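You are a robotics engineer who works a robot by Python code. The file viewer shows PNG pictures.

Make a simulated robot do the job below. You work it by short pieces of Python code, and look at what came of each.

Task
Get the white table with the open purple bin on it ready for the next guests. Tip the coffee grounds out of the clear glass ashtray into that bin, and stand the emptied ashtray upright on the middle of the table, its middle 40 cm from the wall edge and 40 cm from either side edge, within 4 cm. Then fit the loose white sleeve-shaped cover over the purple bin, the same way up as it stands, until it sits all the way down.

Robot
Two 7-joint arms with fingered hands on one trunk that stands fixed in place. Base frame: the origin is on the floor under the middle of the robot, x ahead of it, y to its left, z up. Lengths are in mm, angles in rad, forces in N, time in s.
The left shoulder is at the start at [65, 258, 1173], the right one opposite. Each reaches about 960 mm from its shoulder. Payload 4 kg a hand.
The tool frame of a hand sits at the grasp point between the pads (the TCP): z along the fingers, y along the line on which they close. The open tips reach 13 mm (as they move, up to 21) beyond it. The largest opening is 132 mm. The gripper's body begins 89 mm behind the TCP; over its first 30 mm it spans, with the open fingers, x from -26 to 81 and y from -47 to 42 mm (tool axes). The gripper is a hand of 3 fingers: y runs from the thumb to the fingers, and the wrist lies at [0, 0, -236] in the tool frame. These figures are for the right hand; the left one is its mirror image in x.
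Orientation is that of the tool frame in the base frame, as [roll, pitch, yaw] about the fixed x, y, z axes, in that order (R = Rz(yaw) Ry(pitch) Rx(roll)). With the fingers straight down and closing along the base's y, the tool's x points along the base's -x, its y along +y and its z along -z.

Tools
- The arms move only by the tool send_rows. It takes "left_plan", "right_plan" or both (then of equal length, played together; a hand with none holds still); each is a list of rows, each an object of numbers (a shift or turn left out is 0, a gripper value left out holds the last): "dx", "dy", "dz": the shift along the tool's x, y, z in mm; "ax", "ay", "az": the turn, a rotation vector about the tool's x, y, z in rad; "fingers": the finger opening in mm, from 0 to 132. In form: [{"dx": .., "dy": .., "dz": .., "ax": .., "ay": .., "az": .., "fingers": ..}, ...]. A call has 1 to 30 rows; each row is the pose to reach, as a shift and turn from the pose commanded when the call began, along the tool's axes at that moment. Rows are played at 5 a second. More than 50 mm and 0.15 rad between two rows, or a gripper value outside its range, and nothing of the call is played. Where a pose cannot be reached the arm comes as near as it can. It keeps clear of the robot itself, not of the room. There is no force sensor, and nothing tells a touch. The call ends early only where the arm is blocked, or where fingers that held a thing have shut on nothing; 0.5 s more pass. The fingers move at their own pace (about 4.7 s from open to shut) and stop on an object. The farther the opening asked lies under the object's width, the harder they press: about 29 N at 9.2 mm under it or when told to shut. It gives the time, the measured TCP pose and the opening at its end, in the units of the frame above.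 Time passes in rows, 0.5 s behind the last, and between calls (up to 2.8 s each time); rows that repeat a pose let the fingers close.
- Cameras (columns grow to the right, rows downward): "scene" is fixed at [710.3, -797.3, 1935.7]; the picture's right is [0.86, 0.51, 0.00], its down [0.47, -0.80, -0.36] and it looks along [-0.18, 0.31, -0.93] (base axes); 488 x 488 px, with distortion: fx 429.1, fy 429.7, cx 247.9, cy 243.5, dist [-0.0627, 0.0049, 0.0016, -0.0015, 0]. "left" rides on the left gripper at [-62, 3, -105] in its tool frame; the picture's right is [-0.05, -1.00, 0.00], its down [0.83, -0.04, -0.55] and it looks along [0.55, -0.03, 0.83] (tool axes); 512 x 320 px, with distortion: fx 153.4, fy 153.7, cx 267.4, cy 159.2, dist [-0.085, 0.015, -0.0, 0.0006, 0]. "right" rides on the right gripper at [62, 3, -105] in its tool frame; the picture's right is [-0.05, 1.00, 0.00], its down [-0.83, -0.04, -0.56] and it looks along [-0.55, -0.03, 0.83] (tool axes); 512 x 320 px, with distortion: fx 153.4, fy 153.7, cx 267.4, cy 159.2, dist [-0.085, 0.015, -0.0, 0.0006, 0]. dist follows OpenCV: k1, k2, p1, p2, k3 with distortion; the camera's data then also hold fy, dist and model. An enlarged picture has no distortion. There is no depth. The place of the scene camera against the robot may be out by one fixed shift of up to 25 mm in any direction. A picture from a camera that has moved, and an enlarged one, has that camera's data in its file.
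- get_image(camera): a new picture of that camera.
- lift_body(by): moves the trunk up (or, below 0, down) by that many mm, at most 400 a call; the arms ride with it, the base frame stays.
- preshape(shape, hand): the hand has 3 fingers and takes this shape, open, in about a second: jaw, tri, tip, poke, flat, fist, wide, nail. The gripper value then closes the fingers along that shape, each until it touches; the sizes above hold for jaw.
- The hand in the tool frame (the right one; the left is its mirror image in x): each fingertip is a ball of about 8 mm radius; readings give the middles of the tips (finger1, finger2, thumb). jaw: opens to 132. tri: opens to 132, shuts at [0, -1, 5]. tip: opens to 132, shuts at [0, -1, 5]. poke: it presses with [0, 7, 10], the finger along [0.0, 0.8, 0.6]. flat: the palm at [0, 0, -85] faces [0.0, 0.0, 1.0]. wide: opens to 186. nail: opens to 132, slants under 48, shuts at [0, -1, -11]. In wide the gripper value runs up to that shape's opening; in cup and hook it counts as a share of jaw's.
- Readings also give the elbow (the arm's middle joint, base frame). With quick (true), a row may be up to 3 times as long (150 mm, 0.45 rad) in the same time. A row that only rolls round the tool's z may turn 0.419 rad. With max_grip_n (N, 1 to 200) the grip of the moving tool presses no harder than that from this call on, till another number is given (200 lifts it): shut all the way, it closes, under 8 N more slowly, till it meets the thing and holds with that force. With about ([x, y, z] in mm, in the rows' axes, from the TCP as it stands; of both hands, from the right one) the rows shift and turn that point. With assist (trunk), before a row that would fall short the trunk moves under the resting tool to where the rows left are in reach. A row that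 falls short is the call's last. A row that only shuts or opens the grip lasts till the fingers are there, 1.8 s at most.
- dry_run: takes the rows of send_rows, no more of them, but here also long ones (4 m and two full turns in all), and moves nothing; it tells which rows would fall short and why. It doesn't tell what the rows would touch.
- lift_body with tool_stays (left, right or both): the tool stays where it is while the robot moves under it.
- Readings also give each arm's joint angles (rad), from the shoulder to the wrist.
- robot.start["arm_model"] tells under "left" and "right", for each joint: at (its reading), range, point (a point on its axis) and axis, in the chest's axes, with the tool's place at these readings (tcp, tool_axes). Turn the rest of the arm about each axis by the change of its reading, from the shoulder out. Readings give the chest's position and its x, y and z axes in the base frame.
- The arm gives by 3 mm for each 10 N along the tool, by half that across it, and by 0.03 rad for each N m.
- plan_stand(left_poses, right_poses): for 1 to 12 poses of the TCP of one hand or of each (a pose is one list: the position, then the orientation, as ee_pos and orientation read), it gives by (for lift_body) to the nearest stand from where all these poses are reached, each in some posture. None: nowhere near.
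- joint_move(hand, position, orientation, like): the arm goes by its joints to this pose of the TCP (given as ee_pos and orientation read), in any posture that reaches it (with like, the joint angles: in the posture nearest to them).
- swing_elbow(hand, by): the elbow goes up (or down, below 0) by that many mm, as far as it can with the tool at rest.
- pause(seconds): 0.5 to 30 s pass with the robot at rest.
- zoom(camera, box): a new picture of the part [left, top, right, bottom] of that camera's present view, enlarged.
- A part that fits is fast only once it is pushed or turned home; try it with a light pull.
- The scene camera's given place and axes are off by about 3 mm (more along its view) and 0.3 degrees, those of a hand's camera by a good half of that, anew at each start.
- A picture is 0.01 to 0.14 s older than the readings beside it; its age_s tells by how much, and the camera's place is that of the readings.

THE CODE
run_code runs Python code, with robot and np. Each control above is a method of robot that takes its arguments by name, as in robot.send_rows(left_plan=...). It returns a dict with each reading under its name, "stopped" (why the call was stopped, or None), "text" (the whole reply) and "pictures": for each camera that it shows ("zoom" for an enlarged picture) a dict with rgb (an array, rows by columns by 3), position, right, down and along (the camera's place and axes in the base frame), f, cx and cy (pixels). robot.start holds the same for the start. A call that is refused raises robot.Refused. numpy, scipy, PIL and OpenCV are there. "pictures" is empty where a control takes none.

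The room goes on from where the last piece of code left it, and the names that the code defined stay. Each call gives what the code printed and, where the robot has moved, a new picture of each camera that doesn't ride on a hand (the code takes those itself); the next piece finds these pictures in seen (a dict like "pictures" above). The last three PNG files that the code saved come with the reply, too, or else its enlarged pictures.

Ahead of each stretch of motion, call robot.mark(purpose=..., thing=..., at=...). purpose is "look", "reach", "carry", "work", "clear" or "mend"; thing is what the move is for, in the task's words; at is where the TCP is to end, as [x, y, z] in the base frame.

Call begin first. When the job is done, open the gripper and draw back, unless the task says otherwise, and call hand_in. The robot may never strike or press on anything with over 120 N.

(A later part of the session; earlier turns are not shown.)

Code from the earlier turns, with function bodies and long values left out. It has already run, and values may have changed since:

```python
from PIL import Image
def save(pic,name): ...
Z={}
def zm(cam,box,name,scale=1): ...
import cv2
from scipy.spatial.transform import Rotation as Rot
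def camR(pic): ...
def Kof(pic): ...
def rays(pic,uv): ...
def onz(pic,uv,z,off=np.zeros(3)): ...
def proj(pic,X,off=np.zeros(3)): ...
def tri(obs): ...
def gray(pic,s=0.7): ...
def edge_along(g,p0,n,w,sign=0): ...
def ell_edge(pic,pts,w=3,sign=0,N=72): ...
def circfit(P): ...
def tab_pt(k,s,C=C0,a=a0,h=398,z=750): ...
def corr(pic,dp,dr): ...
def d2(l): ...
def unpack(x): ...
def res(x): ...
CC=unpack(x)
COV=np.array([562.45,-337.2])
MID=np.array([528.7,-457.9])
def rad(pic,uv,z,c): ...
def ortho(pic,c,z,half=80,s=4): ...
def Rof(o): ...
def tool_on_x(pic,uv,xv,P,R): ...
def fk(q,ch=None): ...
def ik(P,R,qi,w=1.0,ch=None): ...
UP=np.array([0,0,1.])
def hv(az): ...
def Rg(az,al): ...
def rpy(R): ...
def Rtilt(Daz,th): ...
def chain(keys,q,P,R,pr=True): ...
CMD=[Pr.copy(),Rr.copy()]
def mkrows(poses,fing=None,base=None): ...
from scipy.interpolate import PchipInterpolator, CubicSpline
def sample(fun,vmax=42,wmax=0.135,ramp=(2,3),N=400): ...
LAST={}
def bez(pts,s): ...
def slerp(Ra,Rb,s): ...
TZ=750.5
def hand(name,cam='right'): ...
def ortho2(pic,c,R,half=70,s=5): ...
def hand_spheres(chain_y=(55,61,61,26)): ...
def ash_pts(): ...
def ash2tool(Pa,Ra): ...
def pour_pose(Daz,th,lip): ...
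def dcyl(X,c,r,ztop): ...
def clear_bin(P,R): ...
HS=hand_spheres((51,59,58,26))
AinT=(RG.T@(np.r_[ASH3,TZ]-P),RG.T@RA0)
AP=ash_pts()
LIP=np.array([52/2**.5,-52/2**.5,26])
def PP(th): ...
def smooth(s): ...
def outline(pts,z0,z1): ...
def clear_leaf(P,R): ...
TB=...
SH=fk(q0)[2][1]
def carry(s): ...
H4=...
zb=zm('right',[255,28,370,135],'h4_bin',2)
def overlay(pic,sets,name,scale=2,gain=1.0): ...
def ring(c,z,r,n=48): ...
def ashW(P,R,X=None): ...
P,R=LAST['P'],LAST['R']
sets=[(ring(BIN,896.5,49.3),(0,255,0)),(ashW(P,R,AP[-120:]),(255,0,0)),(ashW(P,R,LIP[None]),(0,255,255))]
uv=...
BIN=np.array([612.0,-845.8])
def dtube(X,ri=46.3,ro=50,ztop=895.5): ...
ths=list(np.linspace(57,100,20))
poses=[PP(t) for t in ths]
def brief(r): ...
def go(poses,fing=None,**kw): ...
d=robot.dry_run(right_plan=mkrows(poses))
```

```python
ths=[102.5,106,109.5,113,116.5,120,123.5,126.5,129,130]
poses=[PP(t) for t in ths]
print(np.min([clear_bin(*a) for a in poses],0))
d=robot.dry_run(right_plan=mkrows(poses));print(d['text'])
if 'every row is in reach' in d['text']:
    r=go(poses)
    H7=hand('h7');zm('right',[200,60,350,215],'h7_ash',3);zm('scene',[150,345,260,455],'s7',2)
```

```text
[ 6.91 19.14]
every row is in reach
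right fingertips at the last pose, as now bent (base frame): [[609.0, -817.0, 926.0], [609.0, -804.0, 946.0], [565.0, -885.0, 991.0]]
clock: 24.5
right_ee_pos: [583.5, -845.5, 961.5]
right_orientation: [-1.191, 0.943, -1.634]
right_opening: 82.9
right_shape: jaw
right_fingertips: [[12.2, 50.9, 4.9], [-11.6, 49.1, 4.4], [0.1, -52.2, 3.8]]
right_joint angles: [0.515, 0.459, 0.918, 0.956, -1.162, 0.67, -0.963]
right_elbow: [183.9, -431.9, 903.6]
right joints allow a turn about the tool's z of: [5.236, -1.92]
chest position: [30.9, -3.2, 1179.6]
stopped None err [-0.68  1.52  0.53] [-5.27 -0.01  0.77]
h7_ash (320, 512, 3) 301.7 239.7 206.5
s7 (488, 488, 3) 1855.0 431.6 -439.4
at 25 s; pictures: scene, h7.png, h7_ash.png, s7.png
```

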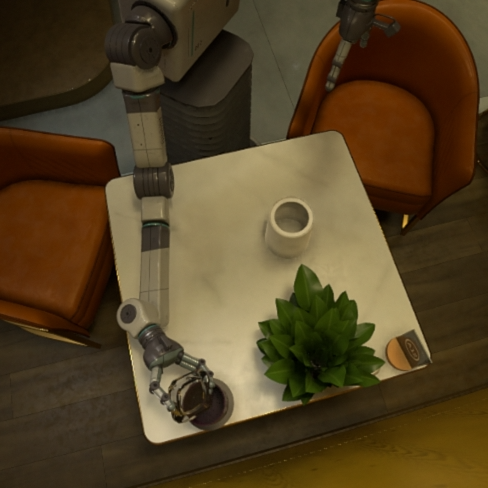

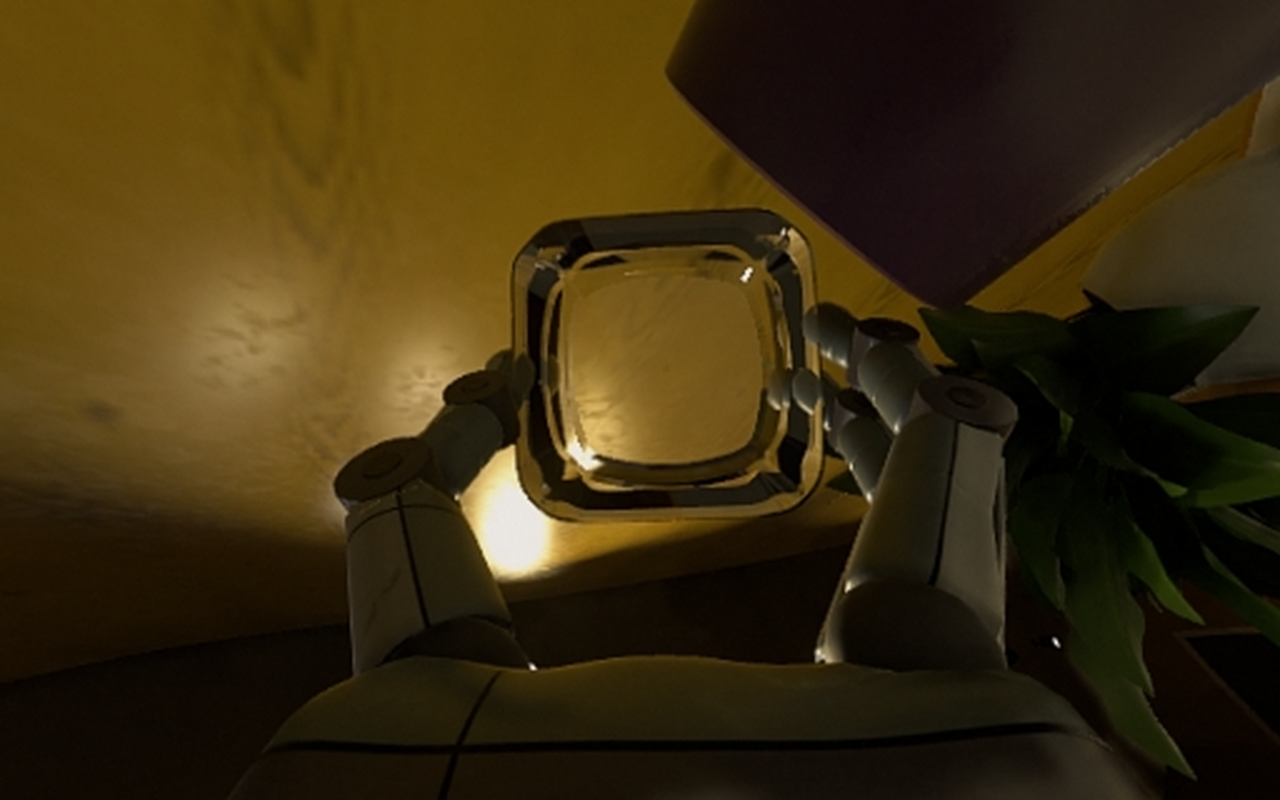

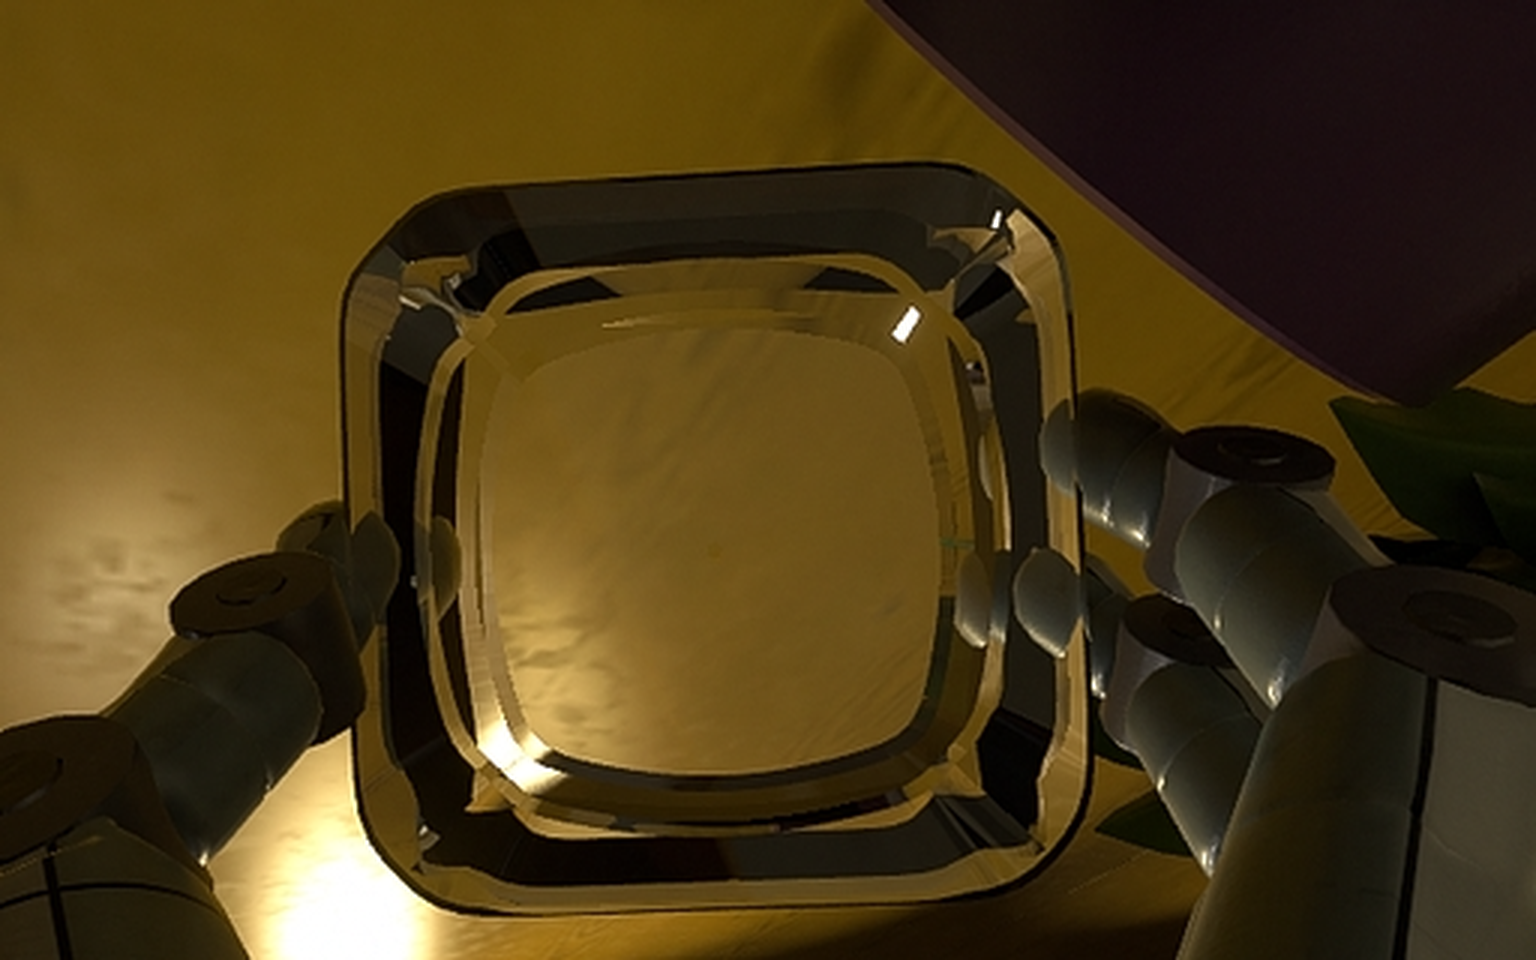

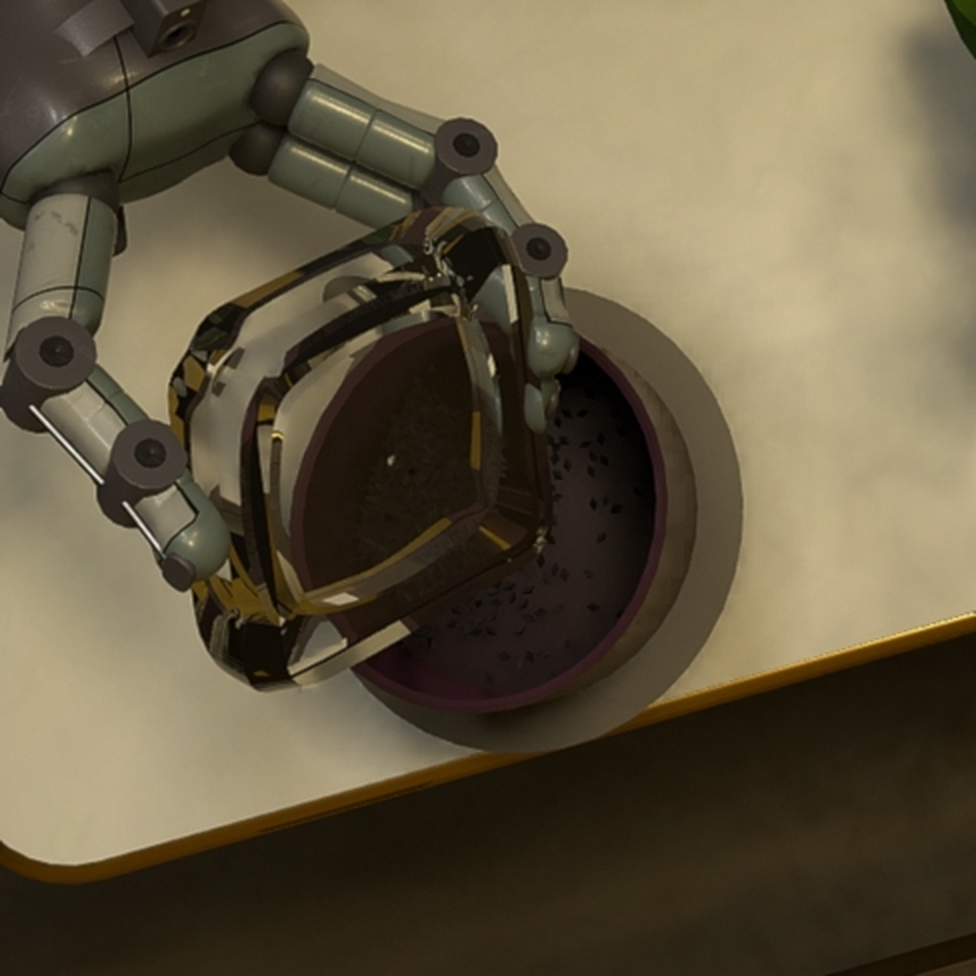

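```python
FP=40;TGT=MID-7*hv(74.4)[:2]
PPl,RPl=ash2tool(np.r_[TGT,TZ],np.c_[hv(FP),hv(FP+90),UP])
Pa,Ra=CMD[0].copy(),CMD[1].copy()
rv=Rot.from_matrix(Ra.T@RPl).as_rotvec();print(PPl,rv,np.degrees(np.linalg.norm(rv)))
def clear_cov(P,R,HS_=None):
    HS_=HS if HS_ is None else HS_
    return (dcyl(HS_[:,:3]@R.T+P,COV,64.5,902)-HS_[:,3]).min(),dcyl(ashW(P,R),COV,64.5,902).min()
def azr(R):
    z=R[:,2];az=np.degrees(np.arctan2(z[1],z[0]));al=np.degrees(np.arccos(-z[2]));M=Rg(az,al).T@R
    return np.array([az,al,np.degrees(np.arctan2(M[1,0],M[0,0]))])
def Rzr(az,al,ro): return Rg(az,al)@Rot.from_rotvec([0,0,np.radians(ro)]).as_matrix()
print(azr(Ra))
if rv[2]>0: rv=rv/np.linalg.norm(rv)*(np.linalg.norm(rv)-2*np.pi)
Pe=PPl+[0,0,22]
def back(s):
    t=np.clip(s/0.88,0,1);t=t+0.6*t*t*(1-t)
    return bez([Pa,Pa+[-50,60,40],[490,-620,930],Pe+[-8,-25,95],Pe],s),Ra@Rot.from_rotvec(rv*t).as_matrix()
poses,ss=sample(back,vmax=32,wmax=0.14,ramp=(1,2))
print(len(poses));q=np.array(LAST['r']['right_joint angles'])
for a in poses:
    q,e=ik(*a,q);print(a[0].round(),azr(a[1]).round(),np.round(clear_bin(*a)),np.round(clear_leaf(*a)),np.round(clear_cov(*a)),round(ashW(*a)[:,2].min()-TZ),q)
print(robot.dry_run(right_plan=mkrows(poses+[(PPl,RPl)]))['text'])
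```

```text
[ 526.13 -466.79  769.9 ] [-0.98 -1.84 -2.27] 176.65880179118219
[-21.63 102.47 146.31]
26
[ 580. -842.  964.] [-19. 104. 143.] [ 8. 33.] [113. 117.] [344. 389.] 162 [ 0.53  0.48  0.92  0.9  -1.14  0.73 -1.04]
[ 573. -832.  968.] [-14. 106. 136.] [11. 30.] [116. 120.] [357. 378.] 166 [ 0.52  0.5   0.93  0.87 -1.12  0.84 -1.15]
[ 566. -820.  970.] [ -9. 107. 129.] [15. 28.] [117. 122.] [357. 365.] 169 [ 0.51  0.53  0.93  0.84 -1.1   0.95 -1.25]
[ 560. -808.  972.] [ -4. 107. 122.] [21. 26.] [117. 122.] [353. 353.] 171 [ 0.49  0.56  0.92  0.81 -1.09  1.05 -1.35]
[ 554. -795.  972.] [  2. 107. 114.] [27. 27.] [117. 120.] [348. 341.] 172 [ 0.48  0.59  0.91  0.78 -1.09  1.15 -1.45]
[ 549. -781.  971.] [  7. 107. 107.] [33. 29.] [115. 115.] [342. 330.] 172 [ 0.46  0.62  0.89  0.75 -1.08  1.24 -1.54]
[ 544. -767.  969.] [ 12. 105. 100.] [41. 34.] [112. 111.] [334. 319.] 171 [ 0.45  0.65  0.86  0.73 -1.08  1.32 -1.64]
[ 539. -753.  967.] [ 17. 103.  93.] [50. 41.] [110. 106.] [324. 309.] 167 [ 0.43  0.68  0.83  0.71 -1.08  1.39 -1.73]
[ 535. -738.  964.] [ 22. 101.  86.] [58. 49.] [108. 101.] [315. 300.] 163 [ 0.41  0.71  0.79  0.71 -1.08  1.45 -1.82]
[ 531. -723.  960.] [26. 98. 80.] [67. 60.] [107.  93.] [305. 290.] 158 [ 0.39  0.73  0.75  0.72 -1.08  1.49 -1.9 ]
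[ 527. -707.  956.] [30. 95. 74.] [75. 72.] [106.  85.] [296. 279.] 152 [ 0.36  0.76  0.71  0.75 -1.09  1.53 -1.99]
[ 524. -691.  951.] [34. 91. 68.] [83. 84.] [102.  78.] [282. 265.] 145 [ 0.32  0.78  0.68  0.79 -1.09  1.55 -2.07]
[ 521. -675.  945.] [37. 87. 62.] [92. 98.] [99. 73.] [260. 249.] 138 [ 0.28  0.8   0.64  0.84 -1.1   1.56 -2.14]
[ 519. -658.  940.] [40. 82. 57.] [100. 113.] [96. 71.] [238. 231.] 132 [ 0.23  0.82  0.61  0.9  -1.11  1.55 -2.21]
[ 517. -642.  933.] [42. 77. 51.] [108. 128.] [94. 70.] [216. 210.] 126 [ 0.18  0.84  0.59  0.96 -1.13  1.54 -2.27]
[ 515. -625.  926.] [44. 73. 46.] [118. 145.] [87. 64.] [194. 186.] 121 [ 0.12  0.86  0.57  1.04 -1.15  1.52 -2.33]
[ 514. -608.  919.] [45. 68. 41.] [129. 162.] [80. 59.] [172. 161.] 116 [ 0.07  0.88  0.55  1.12 -1.19  1.5  -2.38]
[ 514. -590.  910.] [46. 62. 36.] [142. 179.] [74. 59.] [152. 138.] 111 [ 0.02  0.9   0.54  1.2  -1.23  1.46 -2.42]
[ 514. -572.  901.] [47. 57. 30.] [157. 195.] [70. 64.] [132. 115.] 106 [-0.02  0.92  0.52  1.28 -1.28  1.43 -2.46]
[ 514. -554.  891.] [47. 52. 25.] [173. 209.] [70. 72.] [114.  95.] 100 [-0.06  0.94  0.51  1.36 -1.34  1.39 -2.48]
[ 515. -536.  879.] [46. 47. 19.] [192. 223.] [73. 82.] [98. 76.] 93 [-0.1   0.96  0.48  1.44 -1.41  1.34 -2.5 ]
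[ 517. -517.  864.] [45. 42. 12.] [209. 239.] [77. 90.] [81. 58.] 85 [-0.12  0.98  0.44  1.52 -1.48  1.29 -2.51]
[ 520. -496.  845.] [42. 37.  4.] [229. 257.] [88. 85.] [65. 40.] 72 [-0.13  1.02  0.38  1.59 -1.57  1.22 -2.5 ]
[ 523. -478.  820.] [40. 35. -0.] [247. 274.] [96. 89.] [49. 23.] 50 [-0.12  1.02  0.3   1.61 -1.62  1.16 -2.49]
[ 525. -470.  802.] [40. 35. -0.] [247. 282.] [98. 97.] [41. 14.] 32 [-0.11  1.01  0.25  1.6  -1.63  1.12 -2.49]
[ 526. -467.  792.] [40. 35. -0.] [246. 284.] [101. 102.] [38. 11.] 22 [-0.1   1.01  0.22  1.59 -1.63  1.1  -2.5 ]
every row is in reach
right fingertips at the last pose, as now bent (base frame): [[567.0, -497.0, 773.0], [550.0, -508.0, 759.0], [492.0, -425.0, 766.0]]
at 25 s; pictures: scene
```

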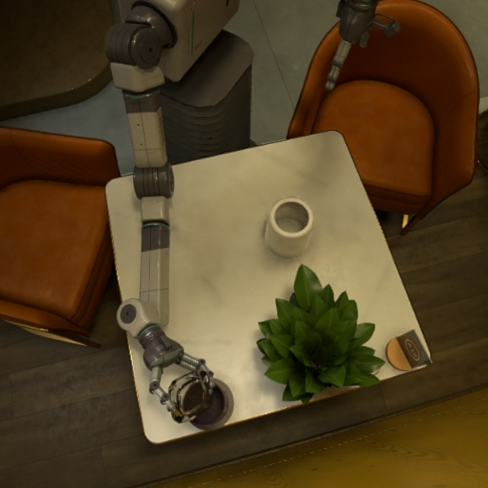

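```python
poses,ss=sample(back,vmax=30,wmax=0.14,ramp=(1,1))
poses+=[(PPl+[0,0,h],RPl) for h in (11,4,0)]
print(len(poses),[round(a[0][2]) for a in poses])
d=robot.dry_run(right_plan=mkrows(poses));print(d['text'])
if 'every row is in reach' in d['text']:
    robot.mark(purpose='carry',thing='emptied ashtray to the middle of the table',at=[float(v) for v in PPl])
    r=go(poses)
    H8=hand('h8');zm('left',[320,70,410,160],'l8',2);zm('scene',[195,190,325,320],'s8',2)
```

```text
28 [964, 968, 971, 972, 972, 971, 969, 966, 963, 959, 954, 949, 944, 937, 931, 923, 915, 906, 896, 885, 871, 854, 831, 806, 792, 781, 774, 770]
every row is in reach
right fingertips at the last pose, as now bent (base frame): [[567.0, -497.0, 773.0], [550.0, -508.0, 759.0], [492.0, -425.0, 766.0]]
clock: 30.6
right_ee_pos: [522.7, -465.1, 771.4]
right_orientation: [3.139, -0.612, 0.705]
right_opening: 82.8
right_shape: jaw
right_fingertips: [[12.2, 50.9, 4.9], [-11.6, 49.1, 4.4], [0.1, -52.2, 3.8]]
right_joint angles: [-0.014, 0.719, 0.377, 1.604, -1.899, 1.316, -2.576]
right_elbow: [46.5, -491.3, 924.1]
right joints allow a turn about the tool's z of: [6.109, -0.349]
chest position: [29.5, -3.4, 1176.6]
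stopped None err [-3.43  1.69  1.5 ] [-0.89 -2.24  5.38]
l8 (320, 512, 3) 497.2 -83.9 317.2
s8 (488, 488, 3) 1605.1 198.1 201.0
at 31 s; pictures: scene, h8.png, l8.png, s8.png
```

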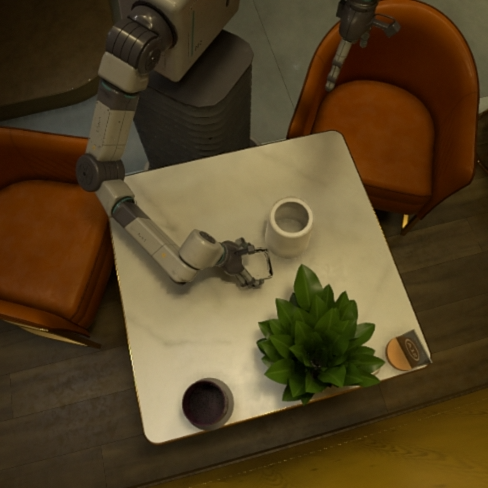

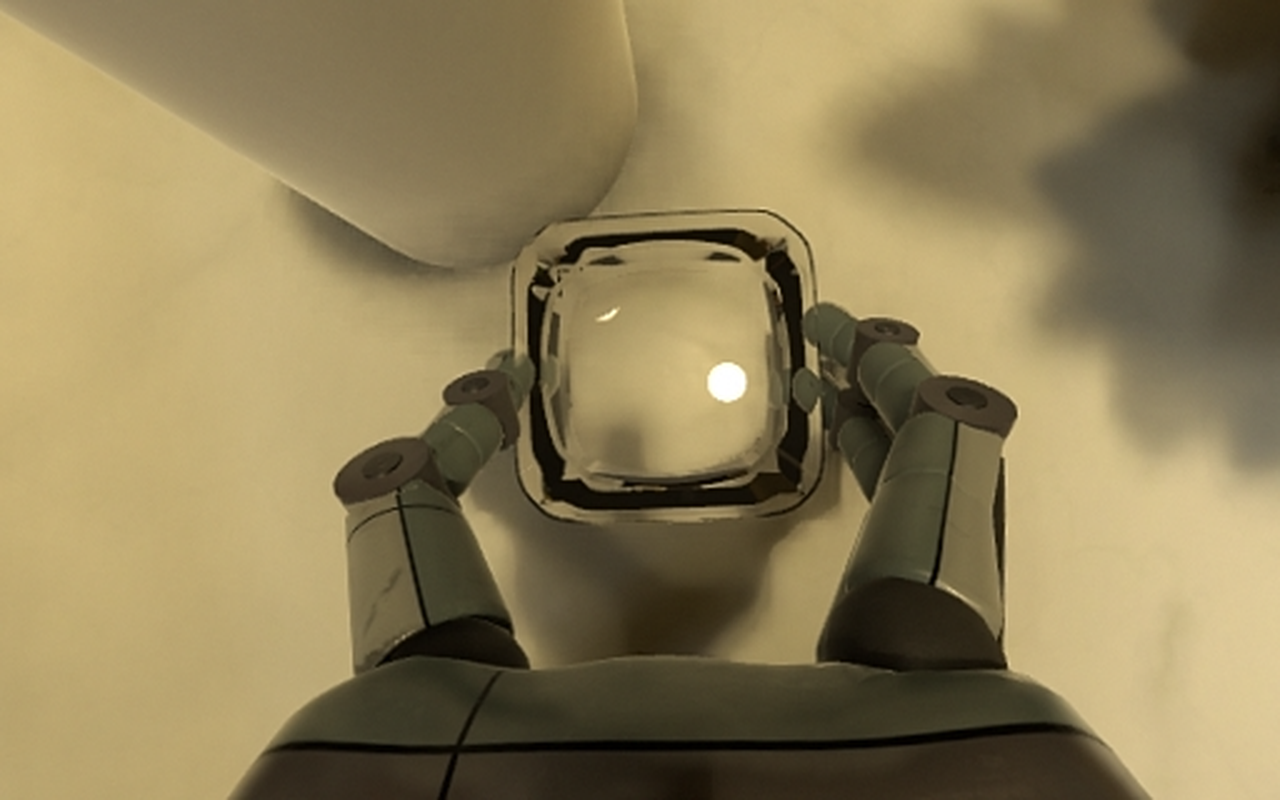

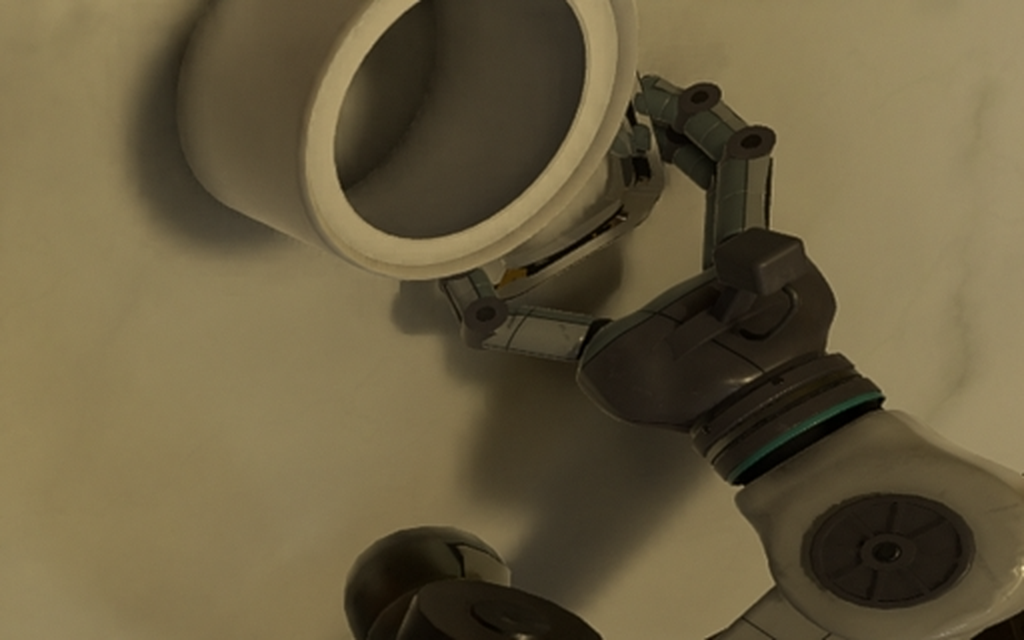

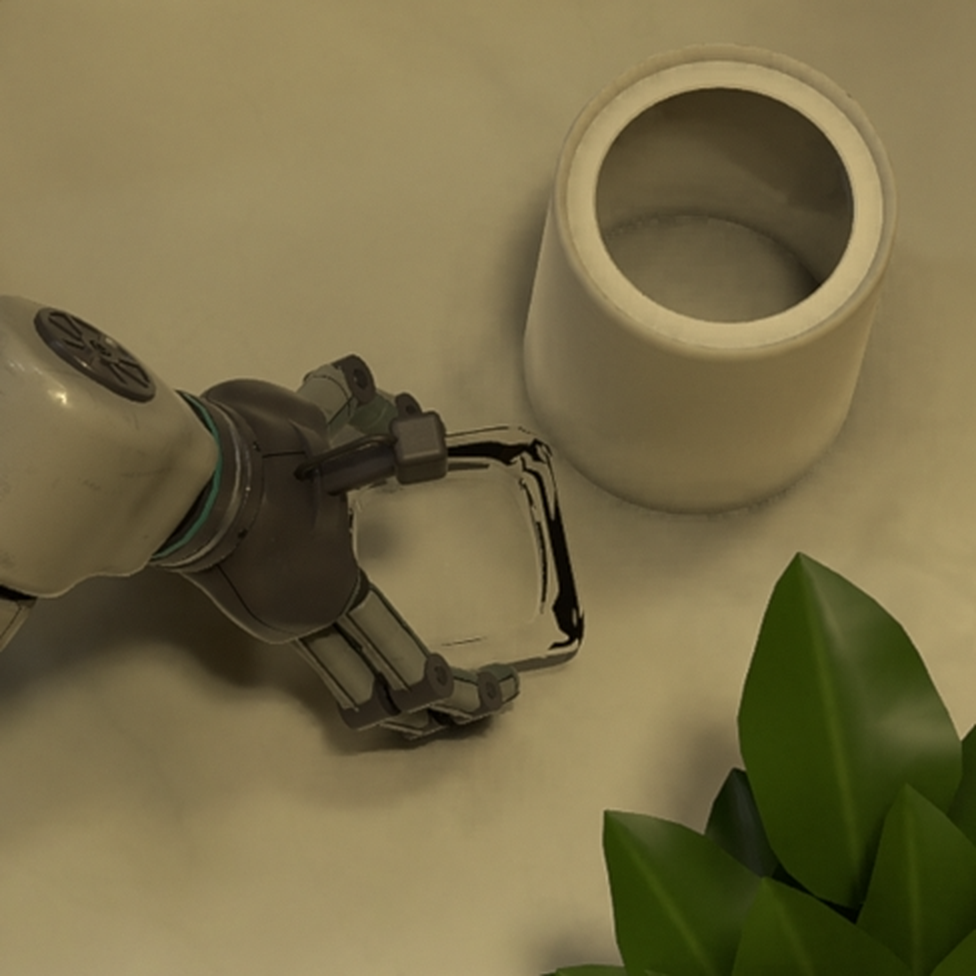

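```python
CMD[0]=CMD[0]+np.array([-3.0,1.5,1.3]);CMD[1]=Rot.from_rotvec([-0.001,-0.001,0.004]).as_matrix()@CMD[1]
Pa,Ra=CMD[0]+[0,0,-1.7],CMD[1].copy()
print('ashtray centre',Pa+Ra@AinT[0])
FC=35;ALC=72;RC=Rg(FC,ALC)
PC_=np.r_[COV,872]-8*hv(FC)-5*RC[:,2]+0.6*RC[:,1]
Ppre=PC_-45*RC[:,2]
def tocov(s):
    return bez([Pa,Pa-70*Ra[:,2]+[0,0,20],Ppre-75*RC[:,2]-[0,0,12],Ppre],s),slerp(Ra,RC,smooth((s-0.08)/0.8))
poses,ss=sample(tocov,vmax=30,wmax=0.12,ramp=(1,2))
HSo=hand_spheres((75,67,55,26))
AW=ashW(Pa,Ra)
for a in poses:
    X=HSo[:,:3]@a[1].T+a[0]
    print(a[0].round(),azr(a[1]).round(),round(clear_cov(*a,HSo)[0]),round(clear_leaf(*a)[0]),round((np.linalg.norm(X[:,None]-AW[None],axis=2)-HSo[:,3:4]).min()))
d=robot.dry_run(right_plan=mkrows(poses+[(PC_,RC),(PC_+[-10,-10,60],RC),(np.array([510,-520,1030.]),Rg(5,ALC)),(np.array([520,-740,1045.]),Rg(-30,ALC)),(np.array([603,-837,1045.]),Rg(-40,ALC)),(np.array([603,-837,870.]),Rg(-40,ALC))]));print(d['text'])
if 'every row is in reach' in d['text']:
    r=go([(Pa,Ra),(Pa,Ra)],[None,104])
    H9=hand('h9')
```

```text
ashtray centre [ 523.83 -463.16  750.1 ]
[ 518. -469.  782.] [40. 35. -0.] 43 112 13
[ 507. -470.  808.] [40. 36. -0.] 52 114 19
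[ 497. -464.  832.] [39. 42. -0.] 56 118 33
[ 491. -454.  848.] [38. 48. -1.] 55 124 48
[ 487. -443.  861.] [37. 55. -1.] 53 130 61
[ 485. -430.  872.] [36. 61. -0.] 49 136 74
[ 487. -413.  882.] [36. 67. -0.] 43 142 87
[ 498. -389.  889.] [35. 72. -0.] 32 136 90
[ 510. -375.  889.] [35. 72. -0.] 22 130 87
[ 517. -370.  887.] [35. 72. -0.] 16 126 86
every row is in reach
right fingertips at the last pose, as now bent (base frame): [[578.0, -882.0, 879.0], [573.0, -876.0, 856.0], [640.0, -800.0, 868.0]]
clock: 32.5
right_ee_pos: [523.6, -465.6, 768.9]
right_orientation: [3.136, -0.611, 0.709]
right_opening: 106.4
right_shape: jaw
right_fingertips: [[12.3, 60.8, 4.7], [-11.6, 65.2, 4.8], [0.1, -61.2, 4.2]]
right_joint angles: [-0.014, 0.717, 0.375, 1.602, -1.901, 1.311, -2.581]
right_elbow: [50.5, -490.3, 926.4]
right joints allow a turn about the tool's z of: [6.109, -0.349]
chest position: [29.1, -3.0, 1176.7]
stopped None err [ 0.47 -0.31 -0.6 ] [-2.4  -2.07  3.66]
at 32 s; pictures: scene, h9.png
```

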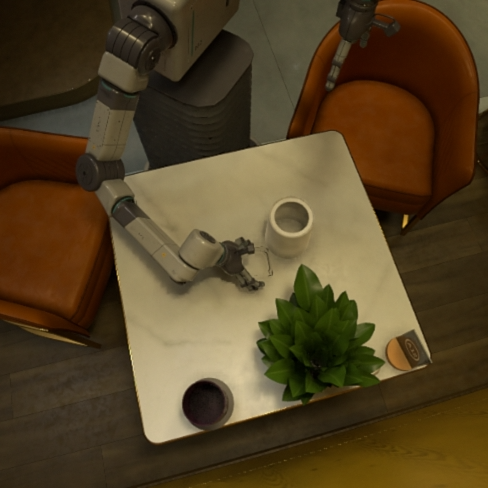

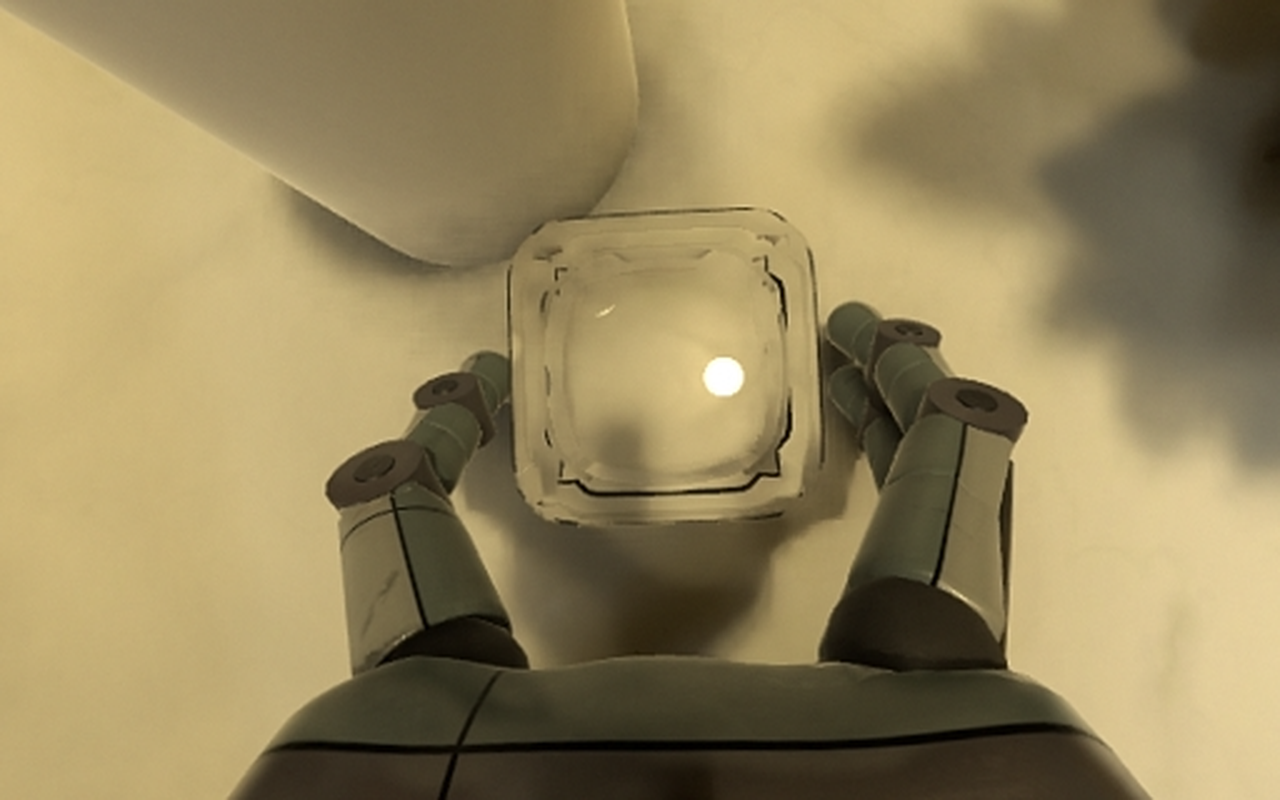

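```python
robot.mark(purpose='reach',thing='white sleeve-shaped cover',at=[float(v) for v in PC_])
r=go(poses,[None]+[132]*(len(poses)-1))
H10=hand('h10');zm('left',[305,45,405,145],'l10',2);zm('scene',[215,175,335,295],'s10',2)
```

```text
clock: 35.1
right_ee_pos: [516.8, -369.5, 888.5]
right_orientation: [3.14, -1.255, 0.617]
right_opening: 131.8
right_shape: jaw
right_fingertips: [[12.2, 73.7, 5.3], [-11.8, 73.6, 4.7], [-0.1, -76.3, 4.1]]
right_joint angles: [-0.136, 0.288, 0.562, 1.909, -1.625, 1.134, -2.747]
right_elbow: [-4.5, -370.2, 859.0]
right joints allow a turn about the tool's z of: [5.76, -0.175]
chest position: [29.3, -2.5, 1179.3]
stopped None err [-0.49  0.06  1.05] [-1.35  1.05  4.62]
l10 (320, 512, 3) 437.6 -15.6 360.6
s10 (488, 488, 3) 1736.9 133.2 278.8
at 35 s; pictures: scene, h10.png, l10.png, s10.png
```

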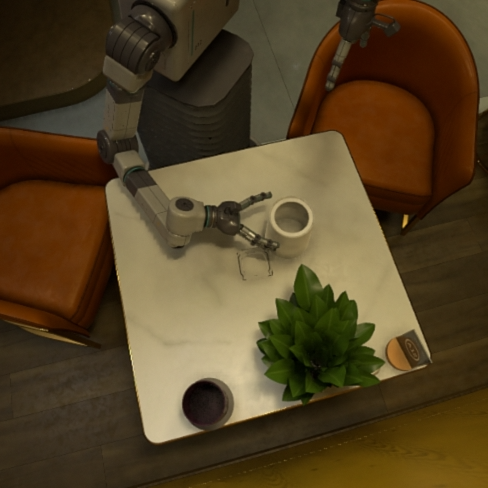

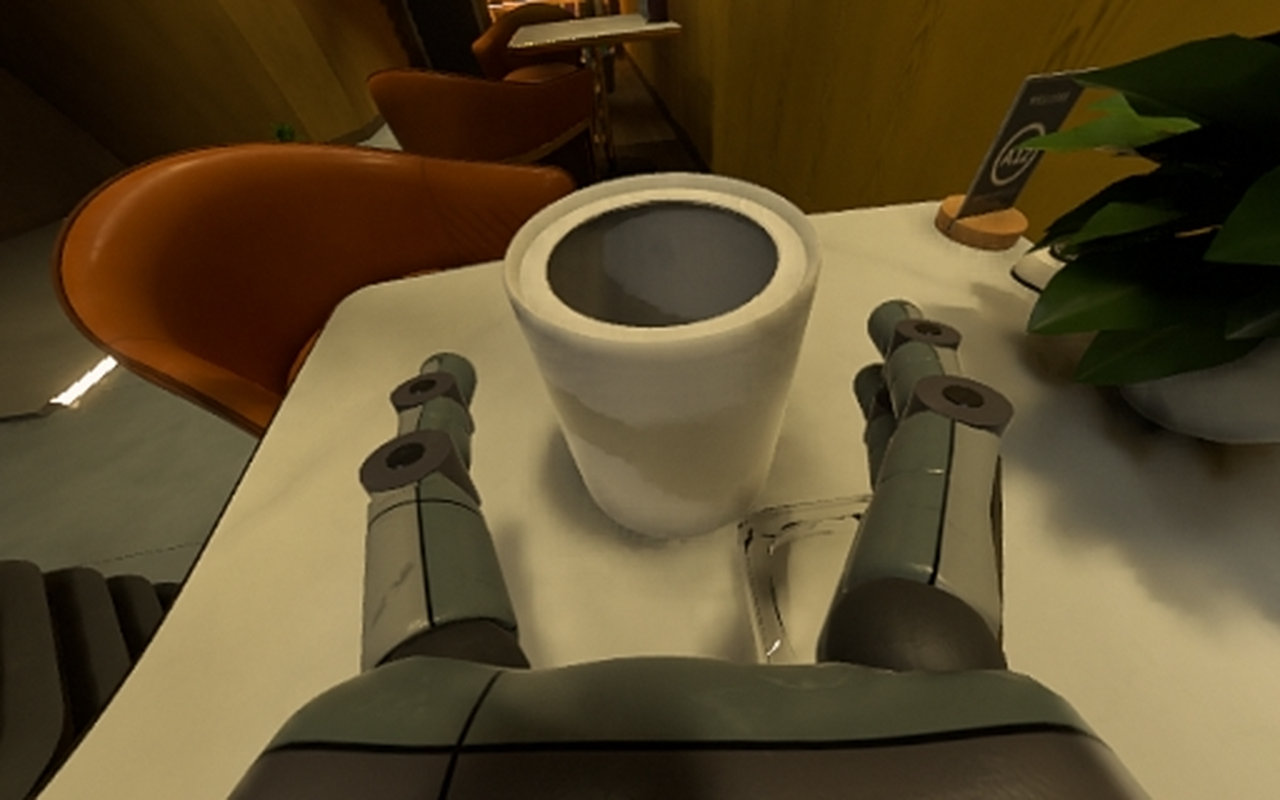

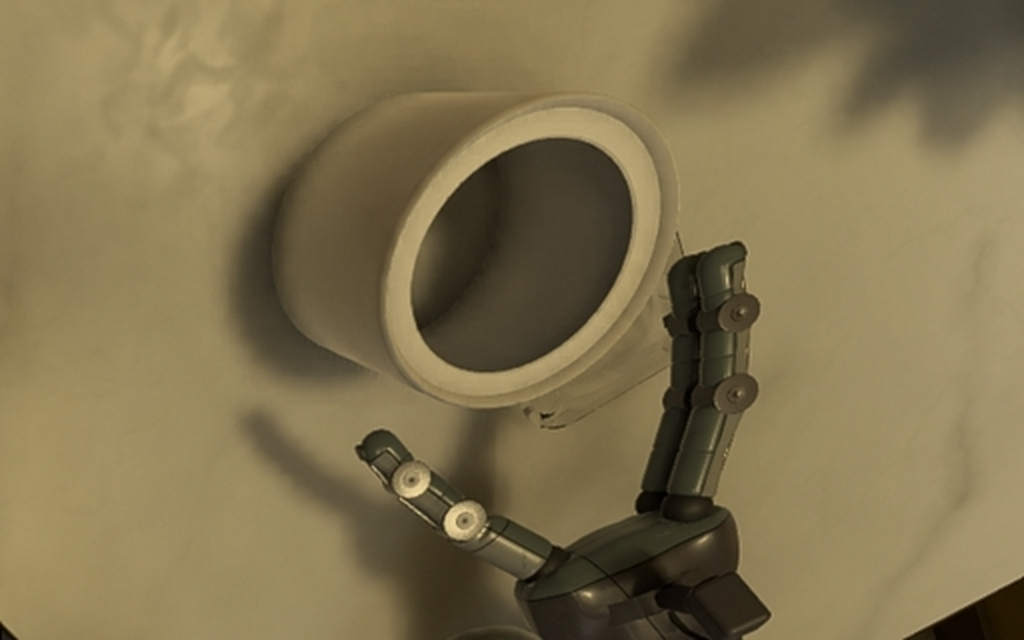

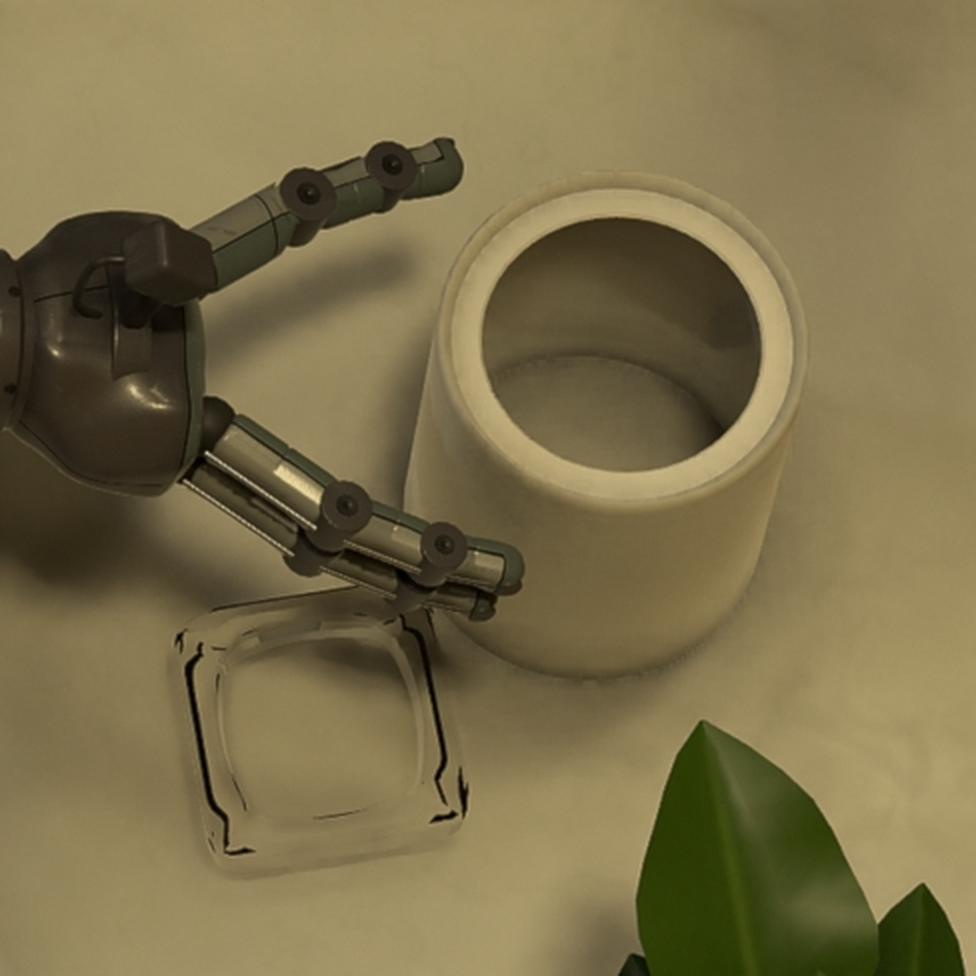

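```python
zc=zm('right',[190,62,340,222],'h10c',3)
def z_from_h(H,z,uv,scale=2.5):
    v=rays(H,(np.array(uv,float)+.5)/scale-.5);return proj(z,np.array(H['position'])+v*100)
e=ell_edge(zc,z_from_h(H10,zc,[(547,272),(660,200),(779,258),(660,326),(585,222),(745,305)]),4,1)
for z in (895,897,899,901): print(z,circfit(onz(zc,e,z)))
def sil(pic,uv,c):
    v=rays(pic,uv);o=np.array(pic['position']);d=c-o[:2]
    t=(v[:,:2]@d)/(v[:,:2]**2).sum(1);X=o+v*t[:,None]
    return np.c_[np.linalg.norm(X[:,:2]-c,axis=1),X[:,2]]
g=gray(zc,0.7)
for side,sg in (([(504,275),(515,312),(535,365),(548,400),(570,455),(583,485)],-1),([(821,262),(812,305),(800,355),(790,397),(775,450),(768,478)],1)):
    pts=[edge_along(g,u,np.array([sg,0.]),4)[0] for u in z_from_h(H10,zc,side)]
    print(sil(zc,pts,COV).round(1).tolist())
overlay(zc,[(ring(COV,898,45.5),(255,0,0)),(ring(COV,899,61),(0,255,0)),(ring(COV,TZ,64.5),(0,255,0))],'h10c',3,1.3)
s10=corr(Z['s10'],*CC['scene'])
e2=ell_edge(s10,d2([(483,338),(620,217),(762,345),(622,472),(520,255),(722,435)]),4,1)
print(circfit(onz(s10,e2,898)))
tips=np.array(LAST['r']['right_fingertips'])@LAST['R'].T+LAST['P']
overlay(s10,[(tips,(255,0,0)),(AW[-120:],(255,0,0)),(np.r_[MID,765][None],(0,0,255))],'s10',2,1.3)
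```

```text
h10c (320, 512, 3) 292.7 261.2 195.8
895 (array([ 568.23, -331.65]), np.float64(47.308331354572594), np.float64(0.12099364747237998))
897 (array([ 565.52, -333.72]), np.float64(46.188607535527304), np.float64(0.11812989250261657))
899 (array([ 562.82, -335.78]), np.float64(45.068883716491115), np.float64(0.11526613753284919))
901 (array([ 560.11, -337.85]), np.float64(43.94915989743756), np.float64(0.11240238256308423))
[[59.2, 911.0], [60.4, 896.5], [60.6, 869.4], [61.6, 847.4], [63.5, 801.4], [64.7, 766.8]]
[[58.4, 907.0], [58.9, 889.4], [59.6, 863.9], [59.7, 835.8], [62.3, 790.7], [63.2, 757.5]]
(array([ 562.19, -336.8 ]), np.float64(45.6858362936456), np.float64(0.08412103275361928))
at 35 s; pictures: h10c.png, s10.png
```

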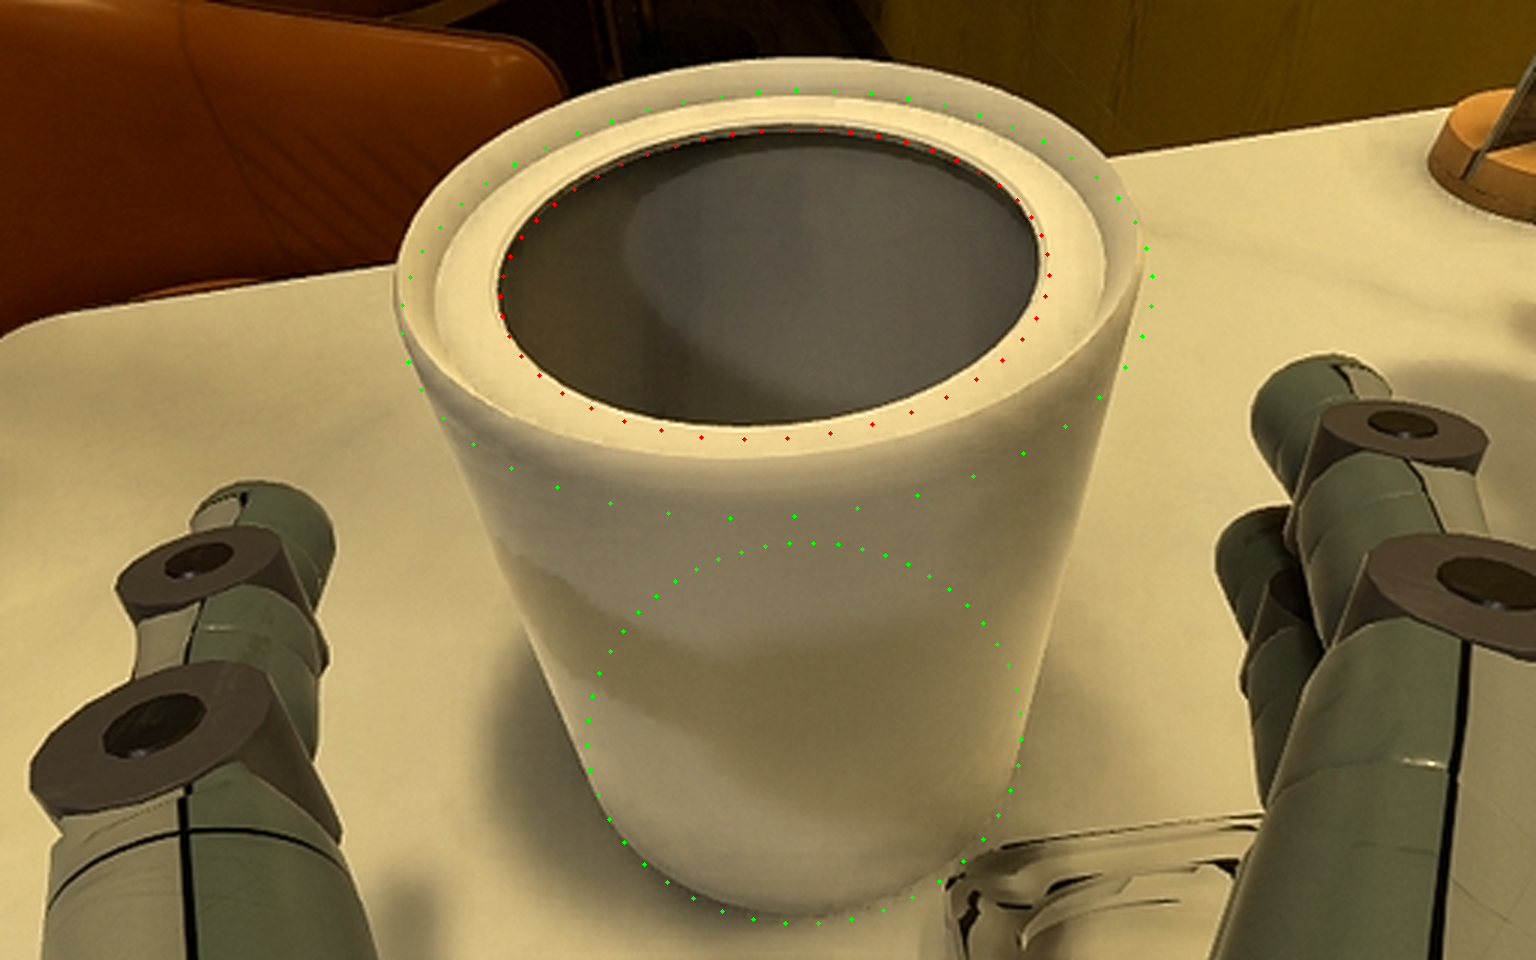

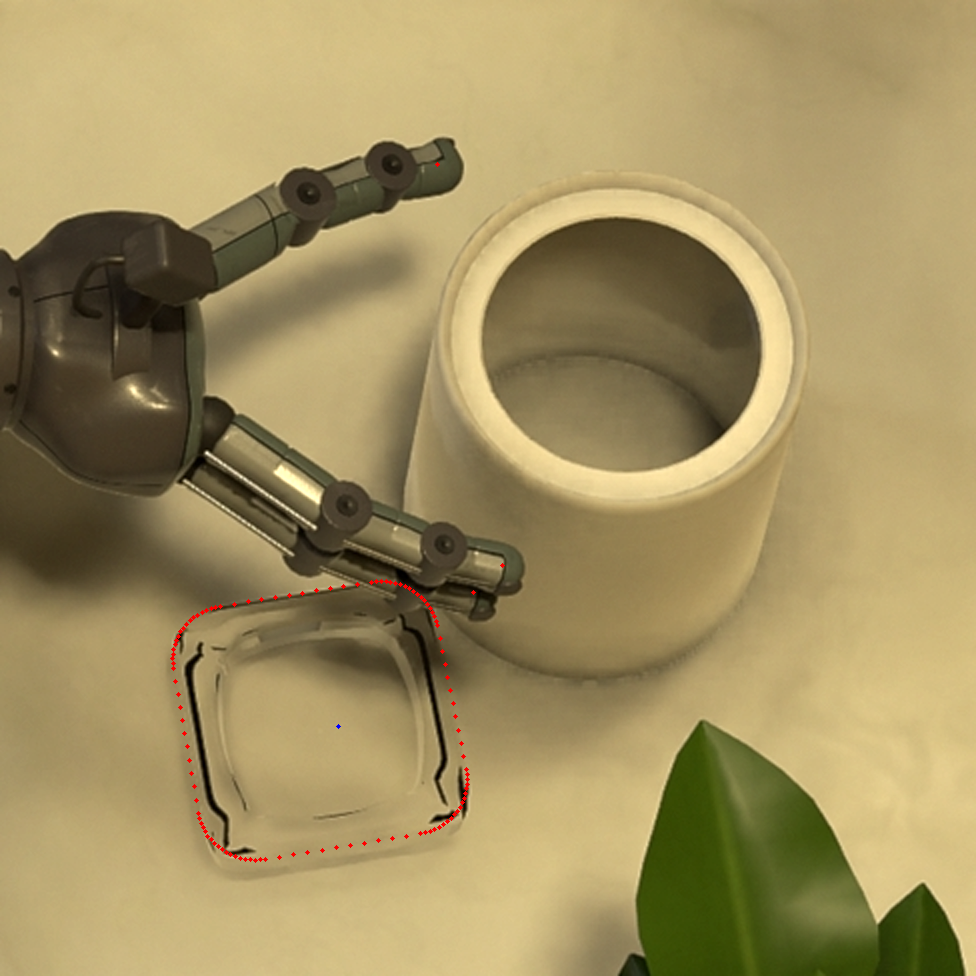

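```python
COV=np.array([562.5,-336.4])
CMD[0]=CMD[0]+np.array([-0.2,0,0.6]);CMD[1]=Rot.from_rotvec([-0.001,0.0005,0.004]).as_matrix()@CMD[1]
PC_=np.r_[COV,874]-4*hv(FC)-5*RC[:,2]+0.9*RC[:,1]
Pa=CMD[0].copy()
poses=[(Pa+(PC_-Pa)*s,RC) for s in (0.25,0.6,0.87,1,1)]
r=go(poses,[132,132,132,132,100],max_grip_n=18)
H11=hand('h11');zc=zm('right',[170,62,360,242],'h11c',2);zm('scene',[225,175,345,295],'s11',2)
G11=(LAST['P'].copy(),LAST['R'].copy())
```

```text
clock: 37.8
right_ee_pos: [556.4, -342.0, 873.7]
right_orientation: [-3.14, -1.254, 0.603]
right_opening: 119.2
right_shape: jaw
right_fingertips: [[11.8, 65.1, 6.2], [-11.8, 66.3, 6.9], [-0.4, -66.7, 5.0]]
right_joint angles: [-0.052, 0.284, 0.456, 1.852, -1.702, 1.061, -2.724]
right_elbow: [24.1, -367.4, 851.3]
right joints allow a turn about the tool's z of: [5.411, -0.175]
chest position: [29.6, -2.5, 1179.3]
stopped None err [ 0.56  0.16 -1.85] [-1.1   2.45 -6.35]
h11c (320, 512, 3) 256.2 260.8 173.4
s11 (488, 488, 3) 1735.7 92.8 278.7
at 38 s; pictures: scene, h11.png, h11c.png, s11.png
```

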